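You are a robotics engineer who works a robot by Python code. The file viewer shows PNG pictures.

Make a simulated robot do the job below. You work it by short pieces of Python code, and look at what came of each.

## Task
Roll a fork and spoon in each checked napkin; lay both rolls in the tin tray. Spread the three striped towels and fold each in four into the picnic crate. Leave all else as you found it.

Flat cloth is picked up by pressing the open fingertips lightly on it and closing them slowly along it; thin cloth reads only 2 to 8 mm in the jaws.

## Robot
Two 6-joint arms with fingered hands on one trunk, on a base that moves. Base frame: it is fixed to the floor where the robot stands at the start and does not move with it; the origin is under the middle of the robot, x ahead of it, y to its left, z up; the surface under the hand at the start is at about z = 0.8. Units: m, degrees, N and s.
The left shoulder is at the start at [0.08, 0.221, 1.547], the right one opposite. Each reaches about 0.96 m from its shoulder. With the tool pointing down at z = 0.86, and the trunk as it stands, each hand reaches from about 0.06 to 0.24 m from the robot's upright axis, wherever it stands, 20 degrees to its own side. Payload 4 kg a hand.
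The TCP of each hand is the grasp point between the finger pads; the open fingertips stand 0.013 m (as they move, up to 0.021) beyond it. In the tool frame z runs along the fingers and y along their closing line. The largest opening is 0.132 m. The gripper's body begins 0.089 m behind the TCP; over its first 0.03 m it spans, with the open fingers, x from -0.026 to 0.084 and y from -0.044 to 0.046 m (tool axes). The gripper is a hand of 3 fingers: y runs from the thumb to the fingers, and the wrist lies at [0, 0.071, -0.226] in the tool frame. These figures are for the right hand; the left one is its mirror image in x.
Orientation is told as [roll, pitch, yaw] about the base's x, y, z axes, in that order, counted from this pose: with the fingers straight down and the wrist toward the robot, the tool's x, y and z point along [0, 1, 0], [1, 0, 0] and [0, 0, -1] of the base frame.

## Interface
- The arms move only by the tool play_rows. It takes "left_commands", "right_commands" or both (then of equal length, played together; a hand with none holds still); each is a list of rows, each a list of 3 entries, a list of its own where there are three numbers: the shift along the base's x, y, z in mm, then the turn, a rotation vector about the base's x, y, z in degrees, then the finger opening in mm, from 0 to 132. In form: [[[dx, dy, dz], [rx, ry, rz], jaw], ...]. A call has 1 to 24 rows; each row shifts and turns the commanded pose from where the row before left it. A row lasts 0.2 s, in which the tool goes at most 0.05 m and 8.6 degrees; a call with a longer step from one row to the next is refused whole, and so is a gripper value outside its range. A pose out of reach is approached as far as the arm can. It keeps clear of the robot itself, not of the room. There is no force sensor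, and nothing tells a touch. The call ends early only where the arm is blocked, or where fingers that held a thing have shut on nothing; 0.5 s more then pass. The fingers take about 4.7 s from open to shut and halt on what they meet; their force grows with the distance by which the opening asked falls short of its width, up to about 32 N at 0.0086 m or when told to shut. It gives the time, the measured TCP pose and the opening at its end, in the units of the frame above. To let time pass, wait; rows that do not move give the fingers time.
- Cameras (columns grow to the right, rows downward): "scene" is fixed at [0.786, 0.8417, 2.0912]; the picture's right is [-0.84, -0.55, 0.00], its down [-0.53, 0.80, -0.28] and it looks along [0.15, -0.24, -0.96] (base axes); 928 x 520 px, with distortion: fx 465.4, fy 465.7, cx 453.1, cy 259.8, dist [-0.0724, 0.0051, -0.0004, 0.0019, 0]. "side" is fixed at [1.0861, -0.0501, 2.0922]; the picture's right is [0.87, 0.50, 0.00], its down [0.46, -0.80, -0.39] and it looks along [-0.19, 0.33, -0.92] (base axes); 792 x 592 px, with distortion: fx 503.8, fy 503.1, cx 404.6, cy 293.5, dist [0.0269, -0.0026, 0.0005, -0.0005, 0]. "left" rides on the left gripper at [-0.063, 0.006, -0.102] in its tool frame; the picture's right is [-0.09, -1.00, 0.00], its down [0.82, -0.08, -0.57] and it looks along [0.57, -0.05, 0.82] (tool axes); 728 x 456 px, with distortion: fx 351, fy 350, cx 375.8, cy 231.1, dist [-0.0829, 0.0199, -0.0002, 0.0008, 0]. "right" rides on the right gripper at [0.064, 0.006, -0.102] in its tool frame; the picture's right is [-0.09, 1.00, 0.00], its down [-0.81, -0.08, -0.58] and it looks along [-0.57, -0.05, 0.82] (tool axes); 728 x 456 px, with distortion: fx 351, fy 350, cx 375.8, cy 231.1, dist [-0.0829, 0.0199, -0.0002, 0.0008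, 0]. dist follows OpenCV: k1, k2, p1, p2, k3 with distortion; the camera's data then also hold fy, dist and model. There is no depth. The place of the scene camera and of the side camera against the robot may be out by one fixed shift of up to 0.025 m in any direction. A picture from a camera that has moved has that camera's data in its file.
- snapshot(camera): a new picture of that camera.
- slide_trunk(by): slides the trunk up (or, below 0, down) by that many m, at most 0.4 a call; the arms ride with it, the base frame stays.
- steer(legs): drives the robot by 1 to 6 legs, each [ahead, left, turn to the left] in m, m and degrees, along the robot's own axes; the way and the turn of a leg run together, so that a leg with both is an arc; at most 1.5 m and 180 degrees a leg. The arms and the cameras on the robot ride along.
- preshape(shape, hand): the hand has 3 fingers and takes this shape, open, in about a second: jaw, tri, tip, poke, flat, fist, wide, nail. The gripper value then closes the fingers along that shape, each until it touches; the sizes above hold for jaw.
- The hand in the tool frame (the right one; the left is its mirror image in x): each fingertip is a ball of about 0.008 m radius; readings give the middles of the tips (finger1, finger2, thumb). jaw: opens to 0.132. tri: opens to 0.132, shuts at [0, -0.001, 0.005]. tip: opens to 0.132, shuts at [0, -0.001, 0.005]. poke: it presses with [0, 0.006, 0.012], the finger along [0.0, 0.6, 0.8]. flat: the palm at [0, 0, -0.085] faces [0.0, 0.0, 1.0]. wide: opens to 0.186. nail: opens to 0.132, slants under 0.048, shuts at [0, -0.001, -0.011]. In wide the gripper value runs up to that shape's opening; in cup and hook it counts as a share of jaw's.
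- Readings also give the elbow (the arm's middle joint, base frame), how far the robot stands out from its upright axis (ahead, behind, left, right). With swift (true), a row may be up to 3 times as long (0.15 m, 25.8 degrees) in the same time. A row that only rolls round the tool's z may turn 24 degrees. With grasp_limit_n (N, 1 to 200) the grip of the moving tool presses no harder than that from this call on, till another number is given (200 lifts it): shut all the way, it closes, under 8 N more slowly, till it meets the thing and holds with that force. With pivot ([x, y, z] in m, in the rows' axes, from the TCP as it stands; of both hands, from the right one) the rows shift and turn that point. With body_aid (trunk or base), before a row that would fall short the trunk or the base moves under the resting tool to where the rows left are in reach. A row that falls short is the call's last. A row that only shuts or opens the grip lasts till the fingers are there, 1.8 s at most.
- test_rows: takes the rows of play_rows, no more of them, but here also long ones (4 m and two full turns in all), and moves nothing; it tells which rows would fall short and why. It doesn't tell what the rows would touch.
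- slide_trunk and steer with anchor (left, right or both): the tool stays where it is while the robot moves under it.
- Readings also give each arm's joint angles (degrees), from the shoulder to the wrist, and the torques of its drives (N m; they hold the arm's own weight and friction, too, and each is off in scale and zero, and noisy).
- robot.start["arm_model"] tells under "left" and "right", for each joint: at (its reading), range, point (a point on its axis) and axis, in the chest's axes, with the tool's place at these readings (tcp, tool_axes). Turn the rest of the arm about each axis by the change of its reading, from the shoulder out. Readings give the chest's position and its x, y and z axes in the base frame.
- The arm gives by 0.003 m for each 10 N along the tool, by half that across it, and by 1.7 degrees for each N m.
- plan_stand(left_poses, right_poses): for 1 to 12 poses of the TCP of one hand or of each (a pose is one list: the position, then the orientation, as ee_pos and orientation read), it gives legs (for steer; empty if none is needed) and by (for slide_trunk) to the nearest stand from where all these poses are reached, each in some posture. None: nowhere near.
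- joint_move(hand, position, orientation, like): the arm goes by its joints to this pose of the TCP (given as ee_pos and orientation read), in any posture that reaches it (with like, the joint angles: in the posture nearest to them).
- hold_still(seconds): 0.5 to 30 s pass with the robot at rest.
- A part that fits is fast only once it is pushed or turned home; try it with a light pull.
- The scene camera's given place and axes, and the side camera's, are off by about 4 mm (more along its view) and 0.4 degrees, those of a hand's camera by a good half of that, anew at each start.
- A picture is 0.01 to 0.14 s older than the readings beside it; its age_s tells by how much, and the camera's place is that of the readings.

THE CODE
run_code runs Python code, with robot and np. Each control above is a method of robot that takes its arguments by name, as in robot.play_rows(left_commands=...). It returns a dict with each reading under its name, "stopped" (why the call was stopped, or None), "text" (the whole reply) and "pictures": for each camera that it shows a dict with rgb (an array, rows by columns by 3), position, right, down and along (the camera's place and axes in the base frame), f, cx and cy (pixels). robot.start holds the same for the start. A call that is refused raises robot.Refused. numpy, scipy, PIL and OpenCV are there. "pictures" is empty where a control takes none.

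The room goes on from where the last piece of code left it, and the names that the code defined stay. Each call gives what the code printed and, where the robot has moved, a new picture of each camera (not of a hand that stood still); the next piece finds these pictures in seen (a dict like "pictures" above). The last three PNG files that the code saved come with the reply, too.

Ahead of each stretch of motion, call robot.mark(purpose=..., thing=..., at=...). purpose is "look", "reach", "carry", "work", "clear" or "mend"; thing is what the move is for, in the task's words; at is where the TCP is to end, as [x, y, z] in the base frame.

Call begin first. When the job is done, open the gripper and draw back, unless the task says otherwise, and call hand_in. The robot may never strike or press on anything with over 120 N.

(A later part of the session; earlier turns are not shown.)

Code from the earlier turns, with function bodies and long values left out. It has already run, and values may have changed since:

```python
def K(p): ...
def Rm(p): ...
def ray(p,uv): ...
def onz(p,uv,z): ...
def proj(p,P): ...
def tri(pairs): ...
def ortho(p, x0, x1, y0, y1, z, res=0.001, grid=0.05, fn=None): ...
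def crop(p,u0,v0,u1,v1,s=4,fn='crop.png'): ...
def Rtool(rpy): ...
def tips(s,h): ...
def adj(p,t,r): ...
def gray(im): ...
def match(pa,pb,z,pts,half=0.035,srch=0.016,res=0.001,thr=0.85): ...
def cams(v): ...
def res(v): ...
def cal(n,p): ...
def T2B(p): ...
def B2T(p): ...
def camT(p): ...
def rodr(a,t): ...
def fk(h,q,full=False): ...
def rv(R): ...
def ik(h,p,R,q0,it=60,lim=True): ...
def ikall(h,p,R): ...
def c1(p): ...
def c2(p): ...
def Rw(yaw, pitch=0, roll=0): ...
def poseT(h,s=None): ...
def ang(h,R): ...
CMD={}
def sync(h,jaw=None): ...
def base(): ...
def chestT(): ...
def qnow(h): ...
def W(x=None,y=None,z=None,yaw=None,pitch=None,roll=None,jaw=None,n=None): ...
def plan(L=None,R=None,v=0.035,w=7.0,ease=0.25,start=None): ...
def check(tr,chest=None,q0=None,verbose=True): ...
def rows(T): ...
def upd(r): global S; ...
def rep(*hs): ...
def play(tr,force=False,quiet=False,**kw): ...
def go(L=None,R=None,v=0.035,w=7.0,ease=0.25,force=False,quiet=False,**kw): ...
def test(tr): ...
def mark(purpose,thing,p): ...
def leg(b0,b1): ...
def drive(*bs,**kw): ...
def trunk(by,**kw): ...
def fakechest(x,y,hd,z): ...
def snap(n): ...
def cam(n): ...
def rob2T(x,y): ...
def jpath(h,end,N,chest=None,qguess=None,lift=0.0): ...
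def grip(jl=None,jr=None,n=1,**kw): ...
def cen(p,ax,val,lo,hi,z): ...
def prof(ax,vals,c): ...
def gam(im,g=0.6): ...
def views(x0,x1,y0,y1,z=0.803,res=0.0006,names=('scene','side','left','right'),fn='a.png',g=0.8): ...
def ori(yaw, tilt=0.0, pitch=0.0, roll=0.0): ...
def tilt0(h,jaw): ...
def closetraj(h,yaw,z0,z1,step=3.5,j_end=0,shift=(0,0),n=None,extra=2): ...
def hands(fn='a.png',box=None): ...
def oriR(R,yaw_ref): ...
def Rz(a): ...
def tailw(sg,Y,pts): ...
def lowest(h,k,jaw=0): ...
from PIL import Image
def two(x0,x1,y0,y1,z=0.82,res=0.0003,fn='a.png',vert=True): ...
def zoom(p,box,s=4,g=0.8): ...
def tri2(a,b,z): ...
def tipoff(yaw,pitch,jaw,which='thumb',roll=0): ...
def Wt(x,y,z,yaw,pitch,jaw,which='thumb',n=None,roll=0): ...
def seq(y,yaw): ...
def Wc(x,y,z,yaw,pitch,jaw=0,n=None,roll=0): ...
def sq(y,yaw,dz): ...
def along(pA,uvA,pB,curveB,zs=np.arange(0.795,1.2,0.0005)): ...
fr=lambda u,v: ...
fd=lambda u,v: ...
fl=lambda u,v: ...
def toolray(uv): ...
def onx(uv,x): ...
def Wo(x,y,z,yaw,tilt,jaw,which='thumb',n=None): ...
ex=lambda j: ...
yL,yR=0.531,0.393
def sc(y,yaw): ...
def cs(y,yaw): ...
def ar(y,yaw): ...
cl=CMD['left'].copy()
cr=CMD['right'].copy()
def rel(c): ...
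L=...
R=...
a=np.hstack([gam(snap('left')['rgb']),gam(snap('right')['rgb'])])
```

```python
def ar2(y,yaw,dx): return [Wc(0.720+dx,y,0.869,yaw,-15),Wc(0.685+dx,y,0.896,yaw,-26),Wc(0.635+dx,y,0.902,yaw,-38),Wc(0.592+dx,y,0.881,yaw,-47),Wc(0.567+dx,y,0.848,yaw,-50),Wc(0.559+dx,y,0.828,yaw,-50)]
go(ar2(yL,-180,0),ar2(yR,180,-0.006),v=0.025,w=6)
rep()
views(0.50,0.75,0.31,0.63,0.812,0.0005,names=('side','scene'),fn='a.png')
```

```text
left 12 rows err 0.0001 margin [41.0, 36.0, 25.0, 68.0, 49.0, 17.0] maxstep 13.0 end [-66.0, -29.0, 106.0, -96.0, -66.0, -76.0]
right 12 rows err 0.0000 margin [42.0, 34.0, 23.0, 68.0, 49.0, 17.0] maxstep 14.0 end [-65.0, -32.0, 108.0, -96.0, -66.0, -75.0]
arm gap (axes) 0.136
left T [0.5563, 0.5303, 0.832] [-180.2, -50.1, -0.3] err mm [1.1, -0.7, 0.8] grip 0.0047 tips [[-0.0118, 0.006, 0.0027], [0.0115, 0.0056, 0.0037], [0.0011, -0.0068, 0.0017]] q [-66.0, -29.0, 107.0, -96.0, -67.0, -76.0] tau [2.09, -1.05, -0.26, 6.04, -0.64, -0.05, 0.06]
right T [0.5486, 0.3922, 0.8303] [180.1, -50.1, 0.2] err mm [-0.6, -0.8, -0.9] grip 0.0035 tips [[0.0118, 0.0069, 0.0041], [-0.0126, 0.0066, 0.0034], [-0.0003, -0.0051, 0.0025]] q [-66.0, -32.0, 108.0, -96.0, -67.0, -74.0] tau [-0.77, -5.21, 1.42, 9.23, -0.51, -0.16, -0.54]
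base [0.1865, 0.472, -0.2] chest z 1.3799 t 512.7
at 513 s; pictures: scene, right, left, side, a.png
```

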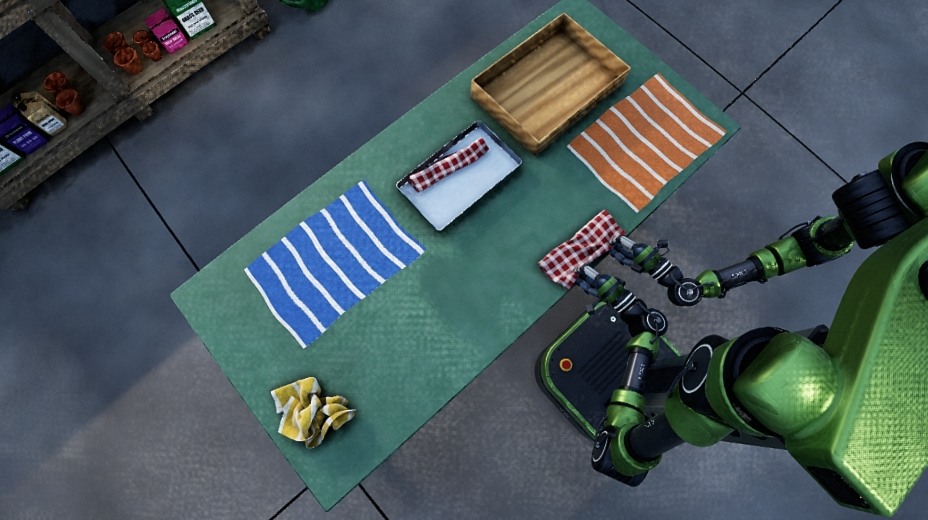

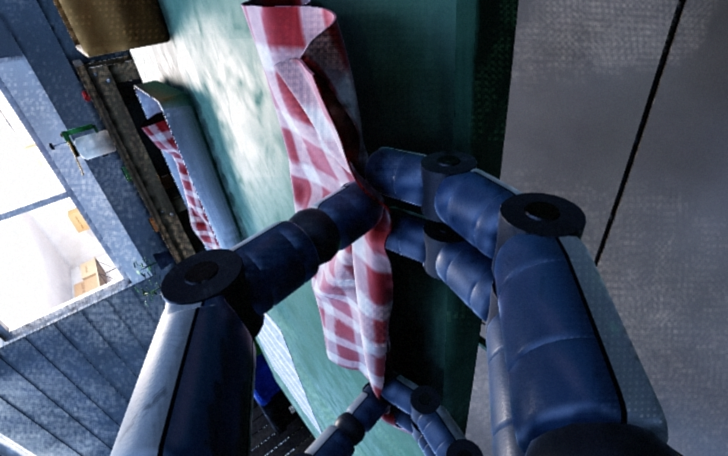

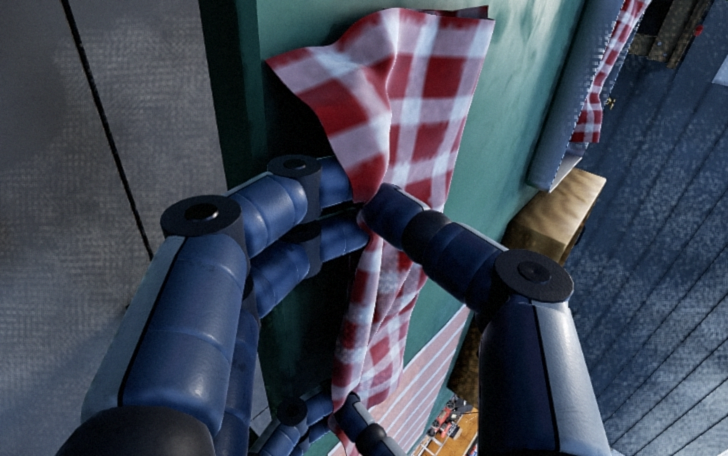

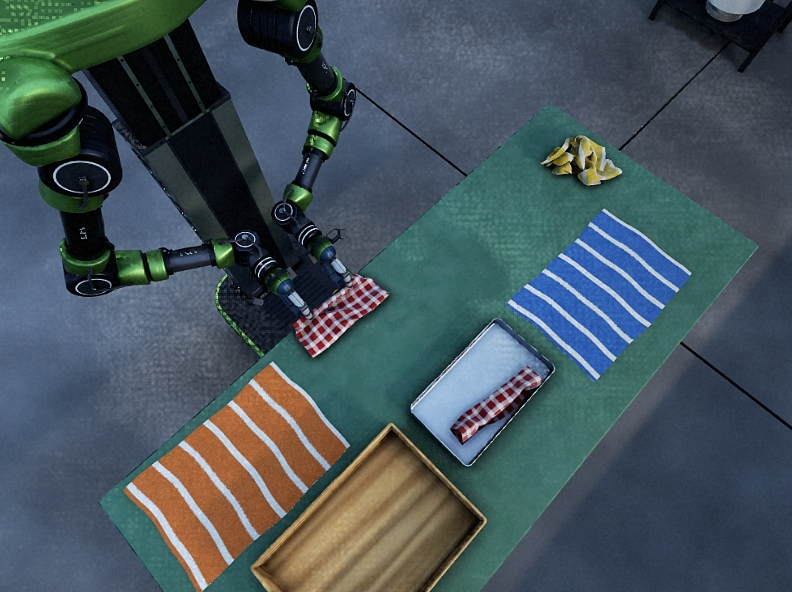

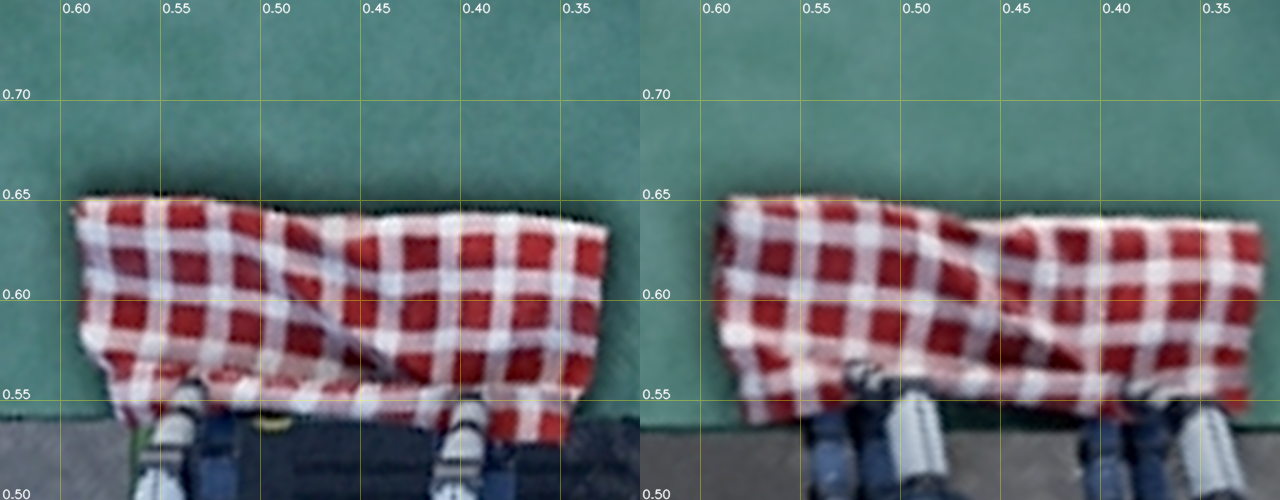

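```python
cl=CMD['left'].copy();cr=CMD['right'].copy()
def rel2(c,yaw,xe): return [W(z=c[2]-0.002,jaw=10,n=2),W(c[0]-0.003,None,c[2]-0.002,jaw=18,n=2),W(c[0]-0.025,None,c[2]-0.003,jaw=22,n=2),W(c[0]-0.042,None,c[2]+0.012,None,-42,0,32,n=2),W(c[0]-0.02,None,0.868,None,-24,0,46,n=3),W(xe,None,0.858,yaw,0,0,58,n=3)]
go(rel2(cl,-180,0.62),rel2(cr,180,0.612),ease=0.15)
views(0.50,0.70,0.31,0.63,0.812,0.0005,names=('side','scene','left','right'),fn='a.png')
```

```text
left 16 rows err 0.0001 margin [32.0, 34.0, 20.0, 68.0, 40.0, 20.0] maxstep 12.0 end [-29.0, -7.0, 116.0, -19.0, -74.0, -152.0]
right 16 rows err 0.0001 margin [31.0, 31.0, 18.0, 68.0, 40.0, 19.0] maxstep 13.0 end [-27.0, -9.0, 119.0, -18.0, -74.0, -153.0]
arm gap (axes) 0.138
at 517 s; pictures: scene, right, left, side, a.png
```

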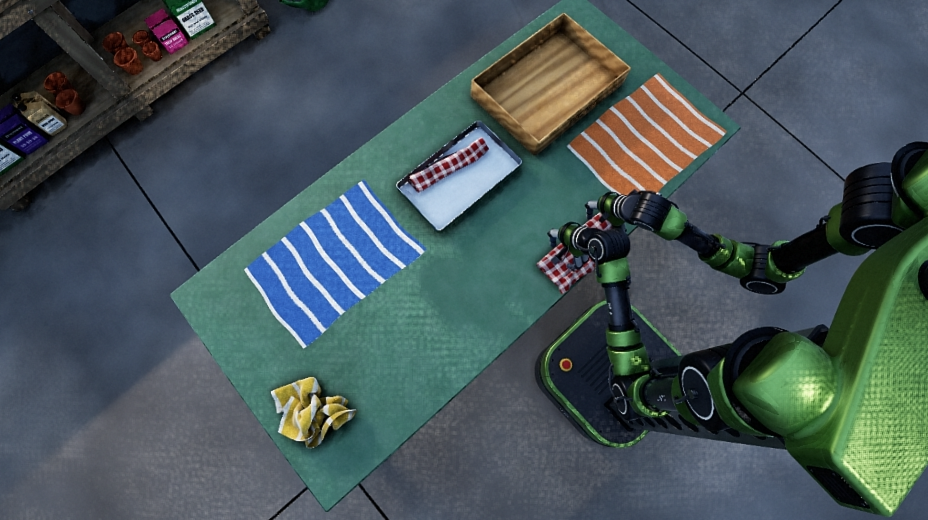

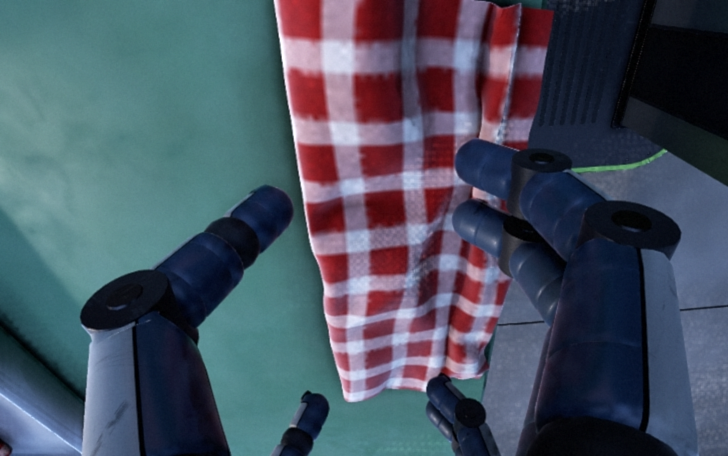

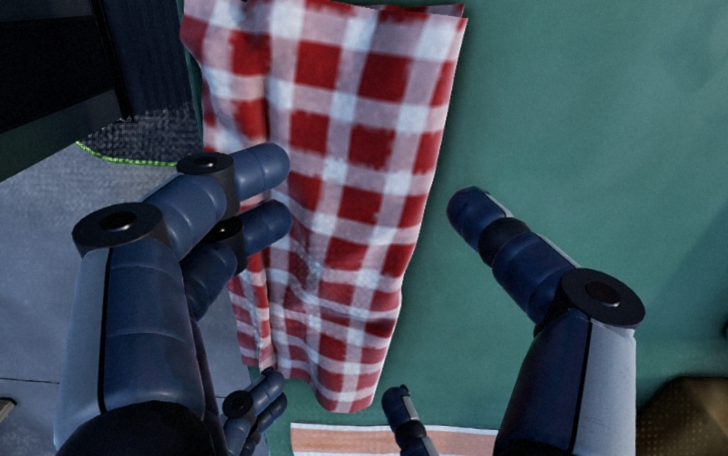

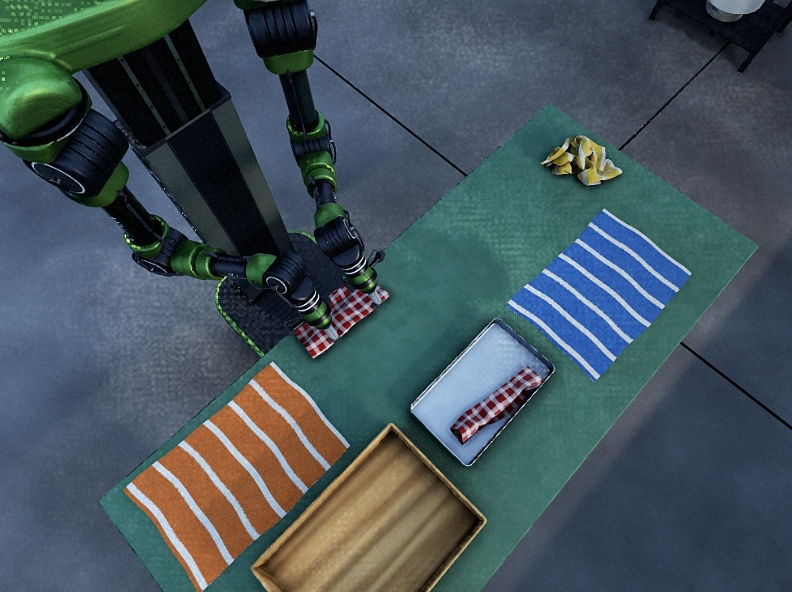

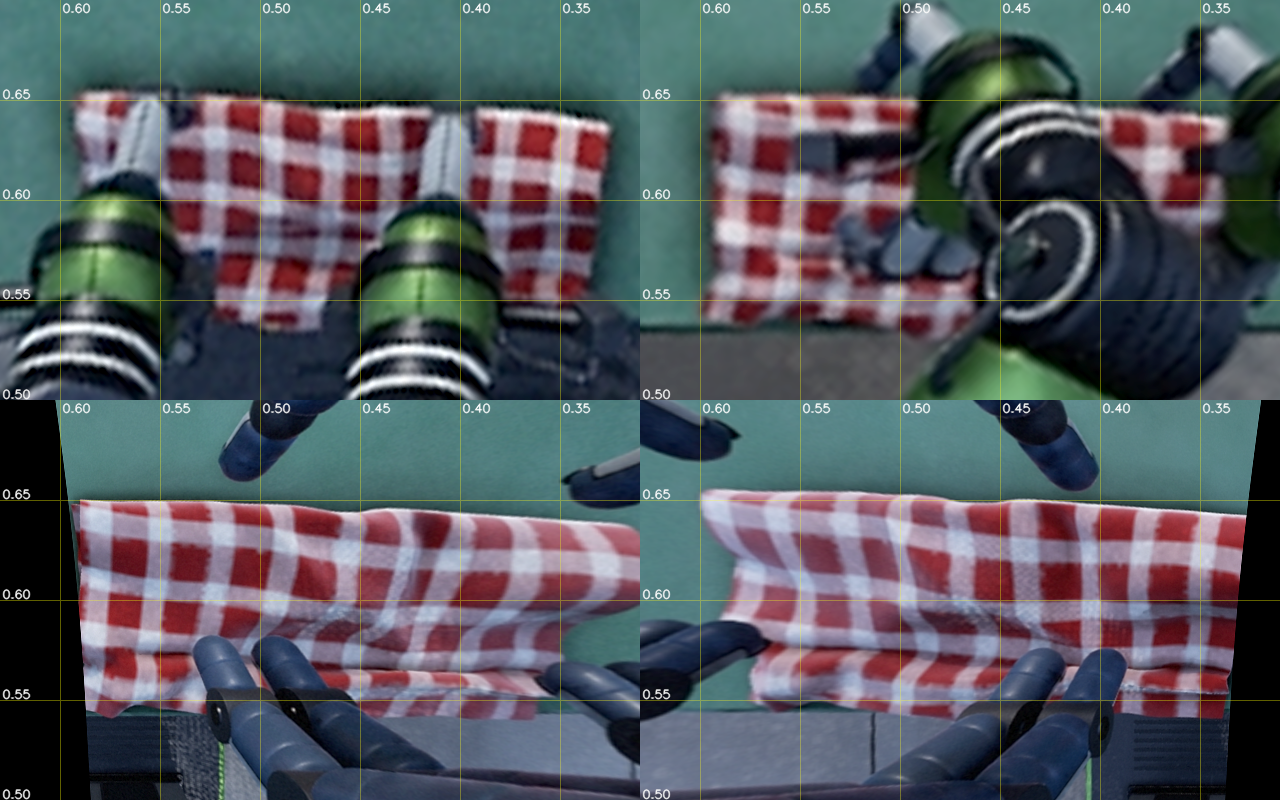

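```python
mark('reach','napkin roll',[0.622,0.533,0.815])
yL,yR=0.533,0.401
go([W(0.622,yL,0.835,jaw=60,n=2,**ori(-180,tilt0('left',60))),W(0.622,yL,0.8152,jaw=60,n=4,**ori(-180,tilt0('left',60)))],
   [W(0.617,yR,0.835,jaw=58,n=2,**ori(178,tilt0('right',58))),W(0.617,yR,0.8162,jaw=58,n=4,**ori(178,tilt0('right',58)))],quiet=True)
go([W(z=0.8146,jaw=20,n=9),W(jaw=0,n=4)],[W(z=0.8156,jaw=18,n=9),W(jaw=0,n=4)],ease=0,quiet=True,grasp_limit_n=8)
rep()
a=np.hstack([gam(snap('left')['rgb']),gam(snap('right')['rgb'])])
mark('carry','napkin roll',[0.96,0.636,0.828])
go([W(z=0.822,n=2),W(z=0.85,n=4)],[W(z=0.823,n=2),W(z=0.851,n=4)],quiet=True)
rep()
Image.fromarray(np.vstack([a,np.hstack([gam(snap('left')['rgb']),gam(snap('right')['rgb'])])])).save('b.png')
```

```text
left T [0.6231, 0.5326, 0.8152] [-179.9, 1.6, 0.1] err mm [1.1, -0.4, 0.6] grip 0.0269 tips [[-0.0118, 0.0181, 0.0041], [0.012, 0.0227, 0.0051], [-0.0005, -0.0187, 0.0027]] q [-29.0, -7.0, 110.0, -19.0, -69.0, -150.0] tau [0.41, 6.66, -0.1, 4.63, 0.03, 0.75, 0.3]
right T [0.6173, 0.4011, 0.8188] [178.1, -0.1, 0.2] err mm [0.3, 0.1, 3.2] grip 0.0242 tips [[0.0119, 0.0196, 0.0045], [-0.0121, 0.0183, 0.005], [0.0005, -0.0183, 0.0025]] q [-29.0, -9.0, 112.0, -20.0, -68.0, -148.0] tau [-0.62, -2.3, 1.52, 6.19, 0.01, 0.07, -0.45]
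base [0.1865, 0.472, -0.2] chest z 1.38 t 523.8
STOPPED: stopped in row 7 (right hand): the held thing left the tool; the commanded pose is now the measured one
time: 527.4
left_ee_pos: [0.7396, 0.3521, 0.8497]
left_orientation: [-0.1, -1.5, 165.1]
left_grip_width: 0.0097
left_shape: jaw
left_fingertips: [[-0.0115, 0.0078, 0.0029], [0.0122, 0.0105, 0.0041], [0.0001, -0.0073, 0.0013]]
left_joint angles: [-28.8, -6.4, 0.0, 115.3, -18.3, -74.8, -151.7]
left_joint torques: [1.16, 7.17, 0.75, 6.47, -0.1, 0.62, 0.2]
left_elbow: [0.434, 0.602, 1.003]
right_ee_pos: [0.6994, 0.2273, 0.8501]
right_orientation: [-0.1, -0.2, 163.1]
right_grip_width: 0.0
right_shape: jaw
right_fingertips: [[0.0123, 0.0078, 0.0062], [-0.0122, 0.0086, 0.0045], [-0.0005, -0.0095, 0.0
Traceback (most recent call last):
  File "code174", line 9, in <module>
    go([W(z=0.822,n=2),W(z=0.85,n=4)],[W(z=0.823,n=2),W(z=0.851,n=4)],quiet=True)
    ~~^^^^^^^^^^^^^^^^^^^^^^^^^^^^^^^^^^^^^^^^^^^^^^^^^^^^^^^^^^^^^^^^^^^^^^^^^^^
  File "code9", line 95, in go
    def go(L=None,R=None,v=0.035,w=7.0,ease=0.25,force=False,quiet=False,**kw): return play(plan(L,R,v,w,ease),force,quiet,**kw)
                                                                                       ~~~~^^^^^^^^^^^^^^^^^^^^^^^^^^^^^^^^^^^^^
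  File "code9", line 93, in play
    raise RuntimeError('stopped')
RuntimeError: stopped
at 528 s; pictures: scene, right, left, side
```

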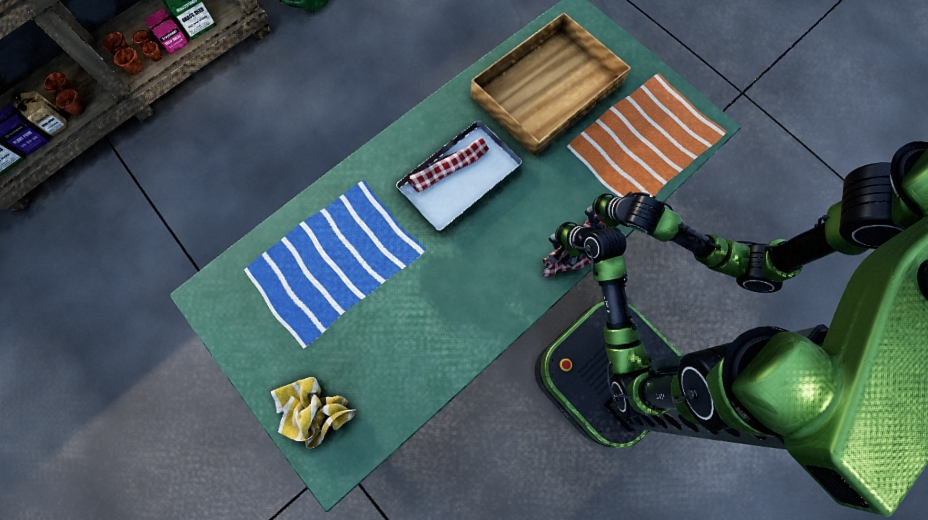

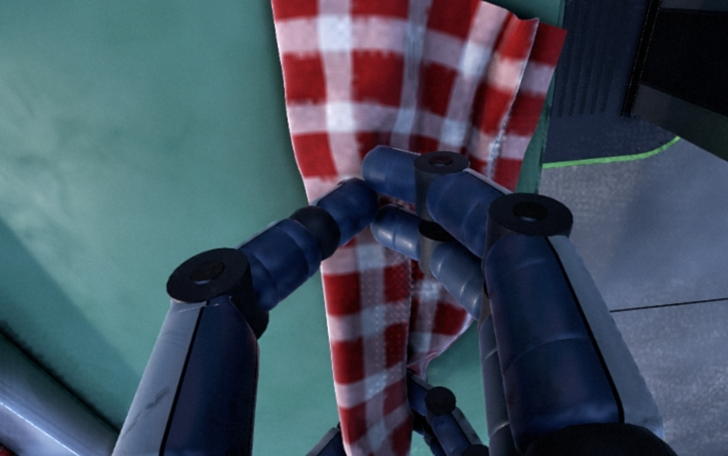

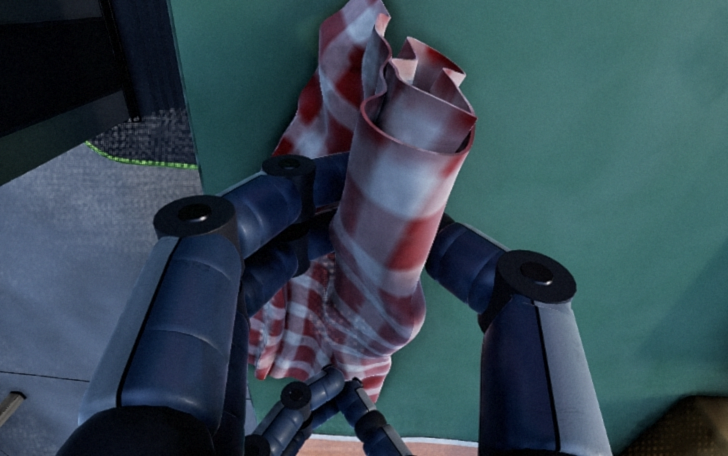

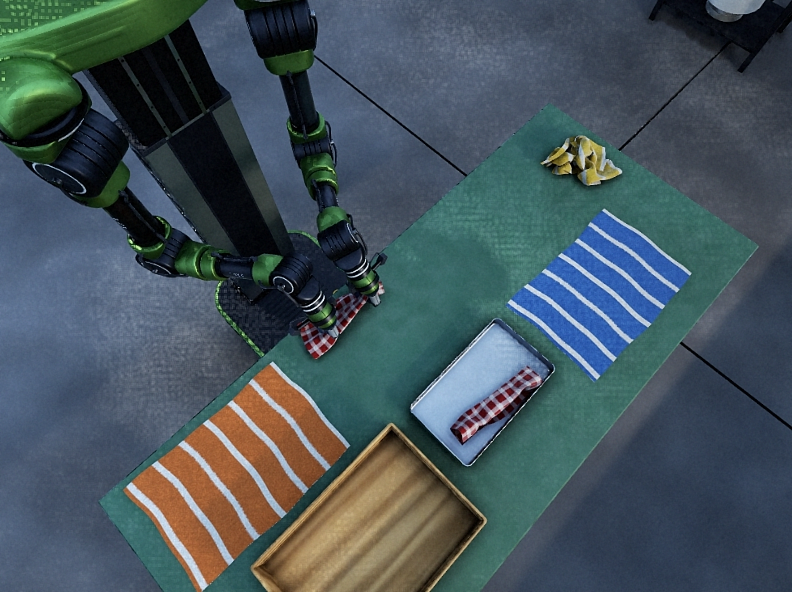

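```python
mark('mend','napkin roll',[0.617,0.41,0.815])
rep()
views(0.52,0.68,0.31,0.62,0.815,0.0004,names=('side','scene','left','right'),fn='a.png')
Image.fromarray(np.hstack([gam(snap('left')['rgb'],0.6),gam(snap('right')['rgb'],0.6)])).save('b.png')
```

```text
left T [0.6233, 0.5315, 0.8497] [-179.9, 1.5, 0.1] err mm [0.0, 0.0, 0.0] grip 0.0097 tips [[-0.0115, 0.0078, 0.0029], [0.0122, 0.0105, 0.0041], [0.0001, -0.0073, 0.0013]] q [-29.0, -6.0, 115.0, -18.0, -75.0, -152.0] tau [1.16, 7.17, 0.75, 6.47, -0.1, 0.62, 0.2]
right T [0.6167, 0.4006, 0.8501] [178.1, 0.2, 0.1] err mm [0.0, 0.0, 0.0] grip 0.0 tips [[0.0123, 0.0078, 0.0062], [-0.0122, 0.0086, 0.0045], [-0.0005, -0.0095, 0.0043]] q [-29.0, -8.0, 117.0, -20.0, -74.0, -150.0] tau [-0.52, 0.38, 0.77, 9.18, -0.11, 0.6, -0.31]
base [0.1865, 0.472, -0.2] chest z 1.3799 t 527.4
at 528 s; pictures: a.png, b.png
```

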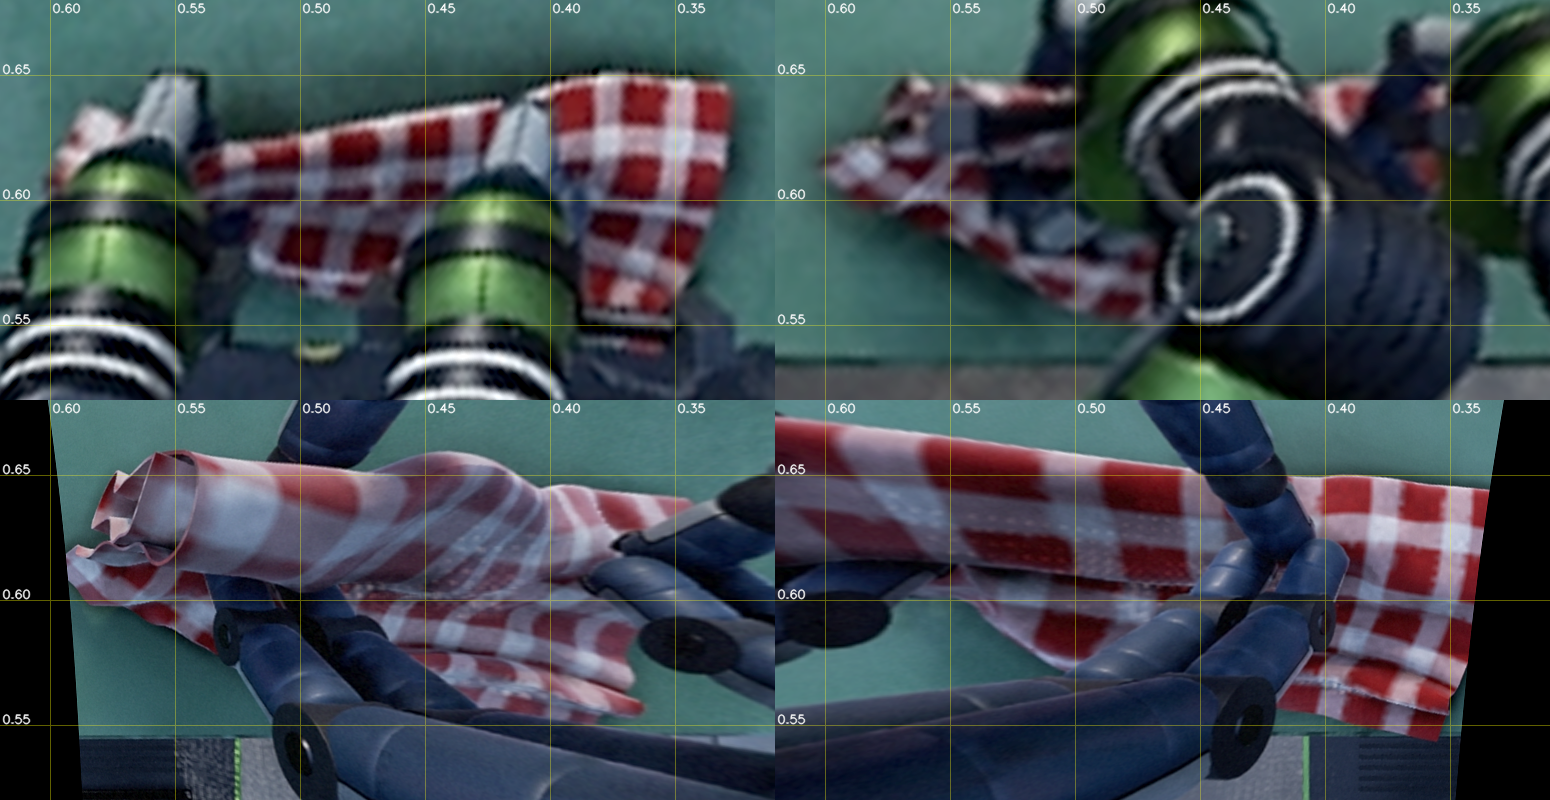

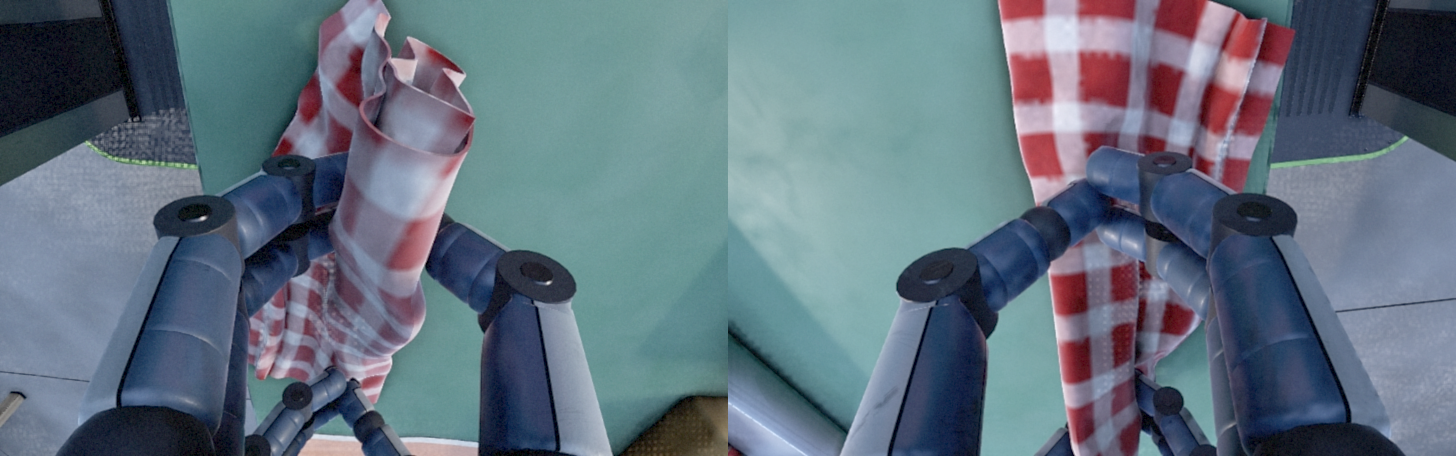

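```python
print(Rw(178,1,10)[:,2].round(3))
c=CMD['left'].copy()
L=[W(z=0.852,jaw=0,n=5),W(z=0.857,jaw=0,n=4),W(z=0.858,jaw=0,n=3),W(z=0.858,jaw=0,n=4)]
CMD['left'][6]=0
R=[W(0.620,0.405,0.858,178,1,4,28,n=5),W(0.624,0.416,0.856,178,1,10,52,n=4),W(0.624,0.420,0.835,178,1,10,52,n=3),W(0.624,0.4215,0.8168,178,1,10,52,n=4)]
go(L,R,ease=0.1)
rep()
Image.fromarray(np.hstack([gam(snap('left')['rgb'],0.6),gam(snap('right')['rgb'],0.6)])).save('b.png')
```

```text
[-0.017  0.174 -0.985]
left 17 rows err 0.0000 margin [79.0, 60.0, 31.0, 146.0, 39.0, 20.0] maxstep 0.0 end [-28.0, -6.0, 116.0, -18.0, -76.0, -152.0]
right 17 rows err 0.0001 margin [79.0, 57.0, 30.0, 144.0, 41.0, 21.0] maxstep 2.0 end [-25.0, -9.0, 111.0, -10.0, -64.0, -148.0]
arm gap (axes) 0.114
left T [0.623, 0.5314, 0.8579] [-179.9, 1.5, 0.1] err mm [-0.3, -0.2, -0.1] grip 0.0082 tips [[-0.0115, 0.0078, 0.0029], [0.0122, 0.0105, 0.0041], [0.0001, -0.0073, 0.0013]] q [-29.0, -6.0, 116.0, -18.0, -76.0, -152.0] tau [1.55, 6.86, 0.13, 6.7, -0.1, 0.66, 0.18]
right T [0.6239, 0.4209, 0.8172] [178.1, 0.9, 9.8] err mm [-0.1, -0.6, 0.4] grip 0.0515 tips [[0.0116, 0.034, 0.0057], [-0.0119, 0.0342, 0.005], [-0.0003, -0.035, 0.0042]] q [-25.0, -9.0, 112.0, -10.0, -64.0, -148.0] tau [-0.7, 0.34, 0.99, 9.4, -0.03, 0.69, -0.4]
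base [0.1865, 0.472, -0.2] chest z 1.3799 t 531.6
at 532 s; pictures: scene, right, left, side, b.png
```

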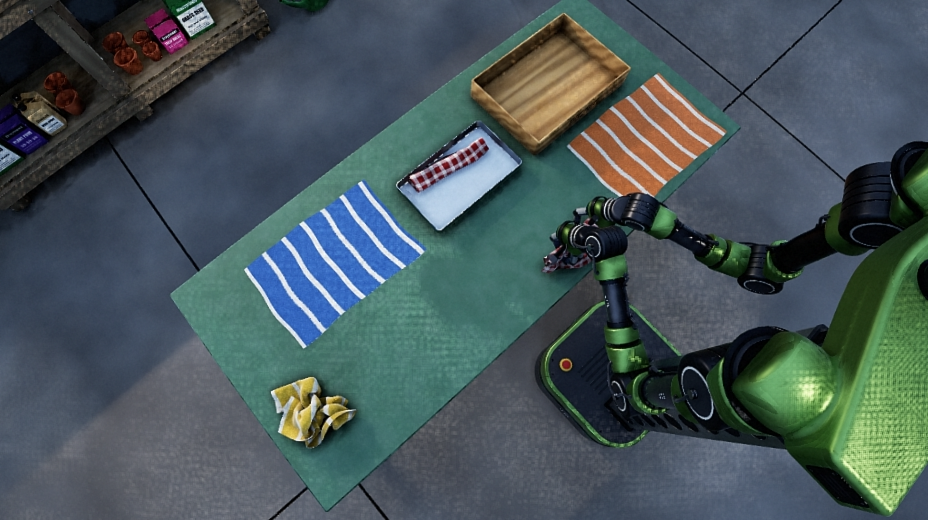

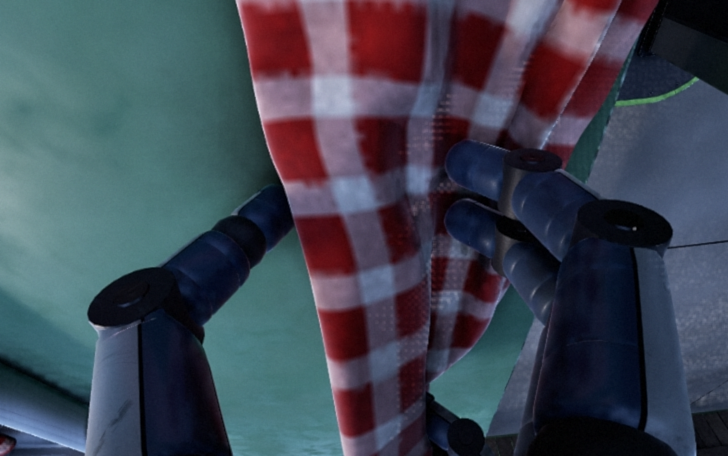

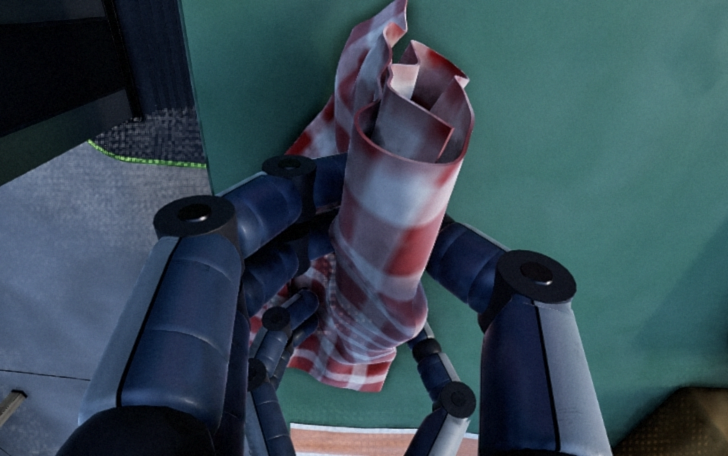

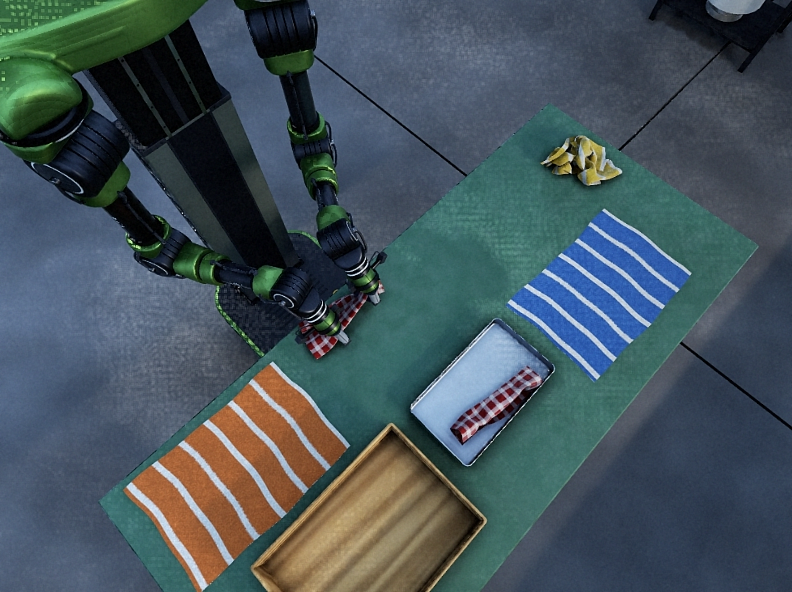

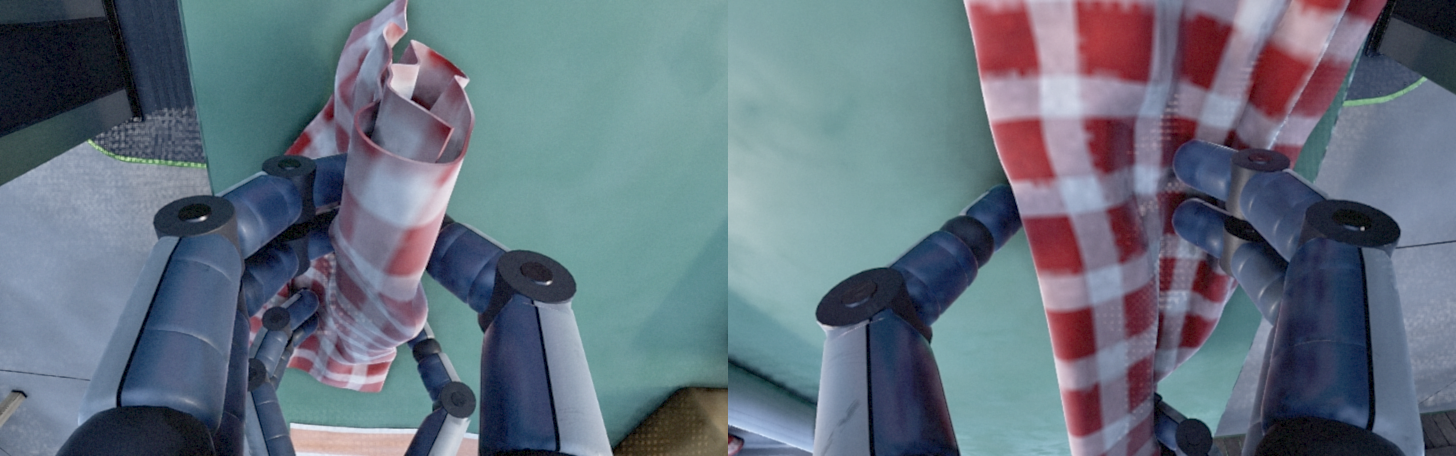

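```python
go(None,[W(0.626,None,0.8168,jaw=20,n=7),W(0.626,jaw=0,n=5),W(n=2)],ease=0,quiet=True,grasp_limit_n=9)
rep('right')
a=np.hstack([gam(snap('left')['rgb'],0.6),gam(snap('right')['rgb'],0.6)])
go(None,[W(0.626,0.421,0.824,n=2),W(0.625,0.4165,0.852,178,1,6,n=5)],quiet=True)
rep()
Image.fromarray(np.vstack([a,np.hstack([gam(snap('left')['rgb'],0.6),gam(snap('right')['rgb'],0.6)])])).save('b.png')
```

```text
right T [0.6257, 0.4214, 0.8182] [178.1, 0.9, 9.9] err mm [-0.3, -0.1, 1.4] grip 0.0218 tips [[0.0127, 0.0167, 0.0037], [-0.0113, 0.0192, 0.005], [-0.0004, -0.0162, 0.003]] q [-25.0, -9.0, 112.0, -10.0, -64.0, -148.0] tau [-1.06, 0.24, 1.34, 8.7, 0.02, 0.39, -0.46]
base [0.1865, 0.472, -0.2] chest z 1.3799 t 535.9
left T [0.623, 0.5314, 0.858] [-180.0, 1.5, 0.1] err mm [-0.3, -0.2, 0.0] grip 0.007 tips [[-0.0115, 0.0078, 0.0029], [0.012, 0.0096, 0.0039], [-0.0002, -0.0071, 0.0004]] q [-29.0, -6.0, 116.0, -18.0, -76.0, -152.0] tau [1.24, 7.09, -0.32, 6.13, -0.13, 0.66, 0.19]
right T [0.6251, 0.4165, 0.8517] [178.1, 1.0, 5.9] err mm [0.1, -0.0, -0.3] grip 0.0117 tips [[0.013, 0.0121, 0.0033], [-0.0123, 0.0116, 0.0039], [-0.0004, -0.0113, 0.0024]] q [-27.0, -7.0, 116.0, -14.0, -72.0, -150.0] tau [-1.04, 0.72, 0.63, 9.76, -0.29, 0.4, -0.34]
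base [0.1865, 0.472, -0.2] chest z 1.3799 t 539.5
at 540 s; pictures: scene, right, side, b.png
```

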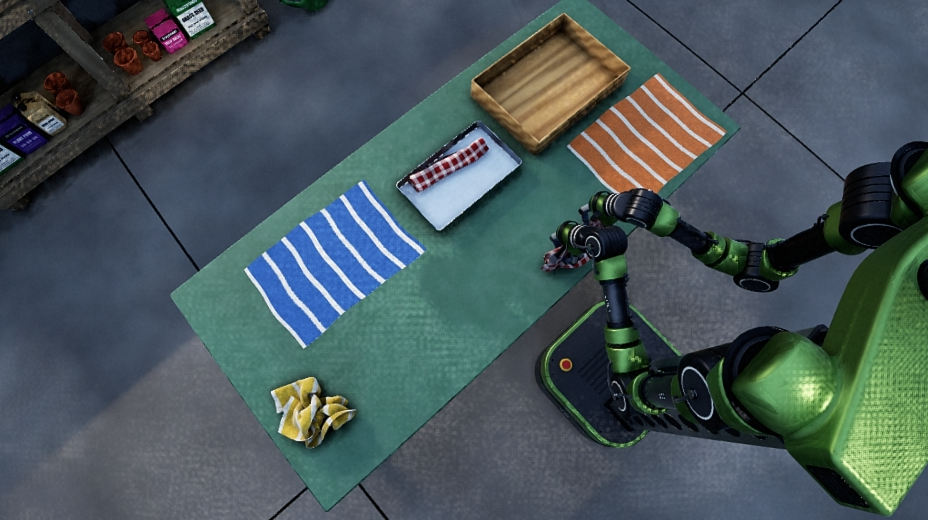

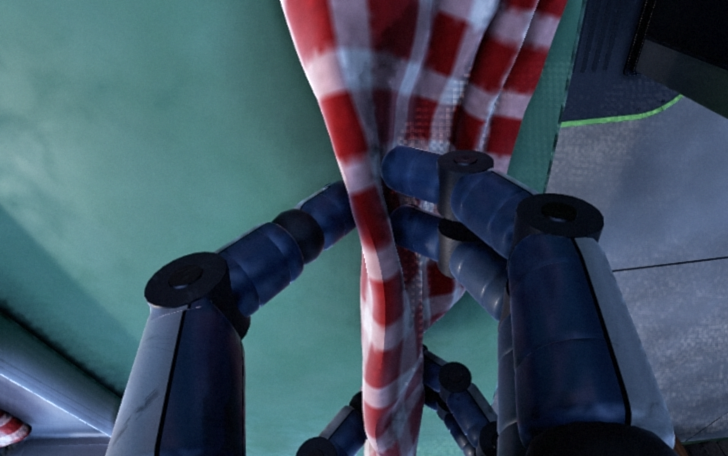

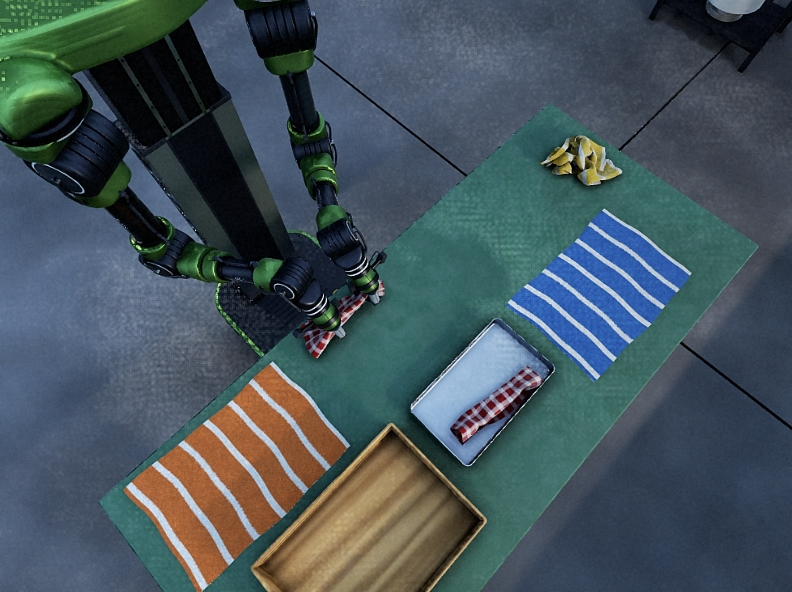

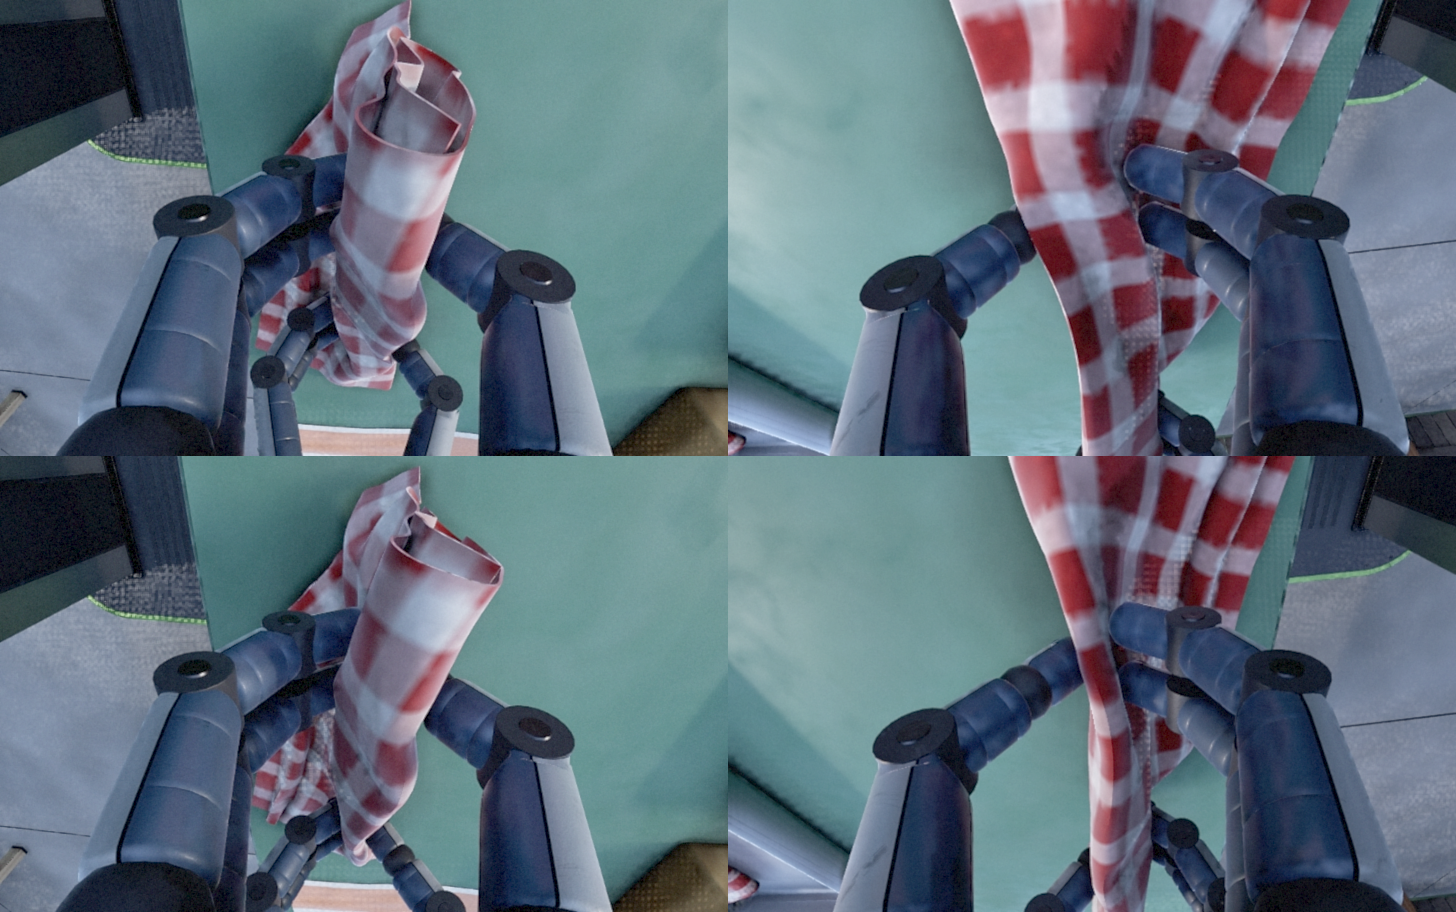

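```python
mark('carry','napkin roll',[0.95,0.641,0.83])
go([W(0.624,0.5314,0.89,-180,1.5,0),W(0.63,0.5314,0.925)],[W(0.625,0.4165,0.886,178,1,6),W(0.631,0.4165,0.921)],quiet=True,v=0.02)
rep()
a=np.hstack([gam(snap('left')['rgb'],0.6),gam(snap('right')['rgb'],0.6)])
Image.fromarray(a).save('b.png')
views(0.52,0.72,0.31,0.62,0.89,0.0005,names=('side','scene'),fn='a.png')
```

```text
left T [0.6301, 0.531, 0.925] [-180.0, 1.5, 0.1] err mm [0.1, -0.4, 0.0] grip 0.0074 tips [[-0.0119, 0.0069, 0.0026], [0.0121, 0.0092, 0.0036], [-0.0002, -0.0071, 0.0004]] q [-28.0, -2.0, 124.0, -17.0, -87.0, -156.0] tau [1.17, 8.62, -0.04, 6.27, -0.11, 0.49, 0.15]
right T [0.6314, 0.4161, 0.9208] [178.1, 1.0, 6.0] err mm [0.4, -0.4, -0.2] grip 0.0062 tips [[0.0122, 0.0087, 0.0026], [-0.012, 0.0097, 0.0031], [0.0001, -0.0081, 0.0035]] q [-26.0, -3.0, 124.0, -13.0, -84.0, -153.0] tau [-0.33, 1.52, 1.96, 9.61, -0.06, 0.41, -0.41]
base [0.1865, 0.472, -0.2] chest z 1.3799 t 541.0
at 542 s; pictures: scene, right, left, side, b.png, a.png
```

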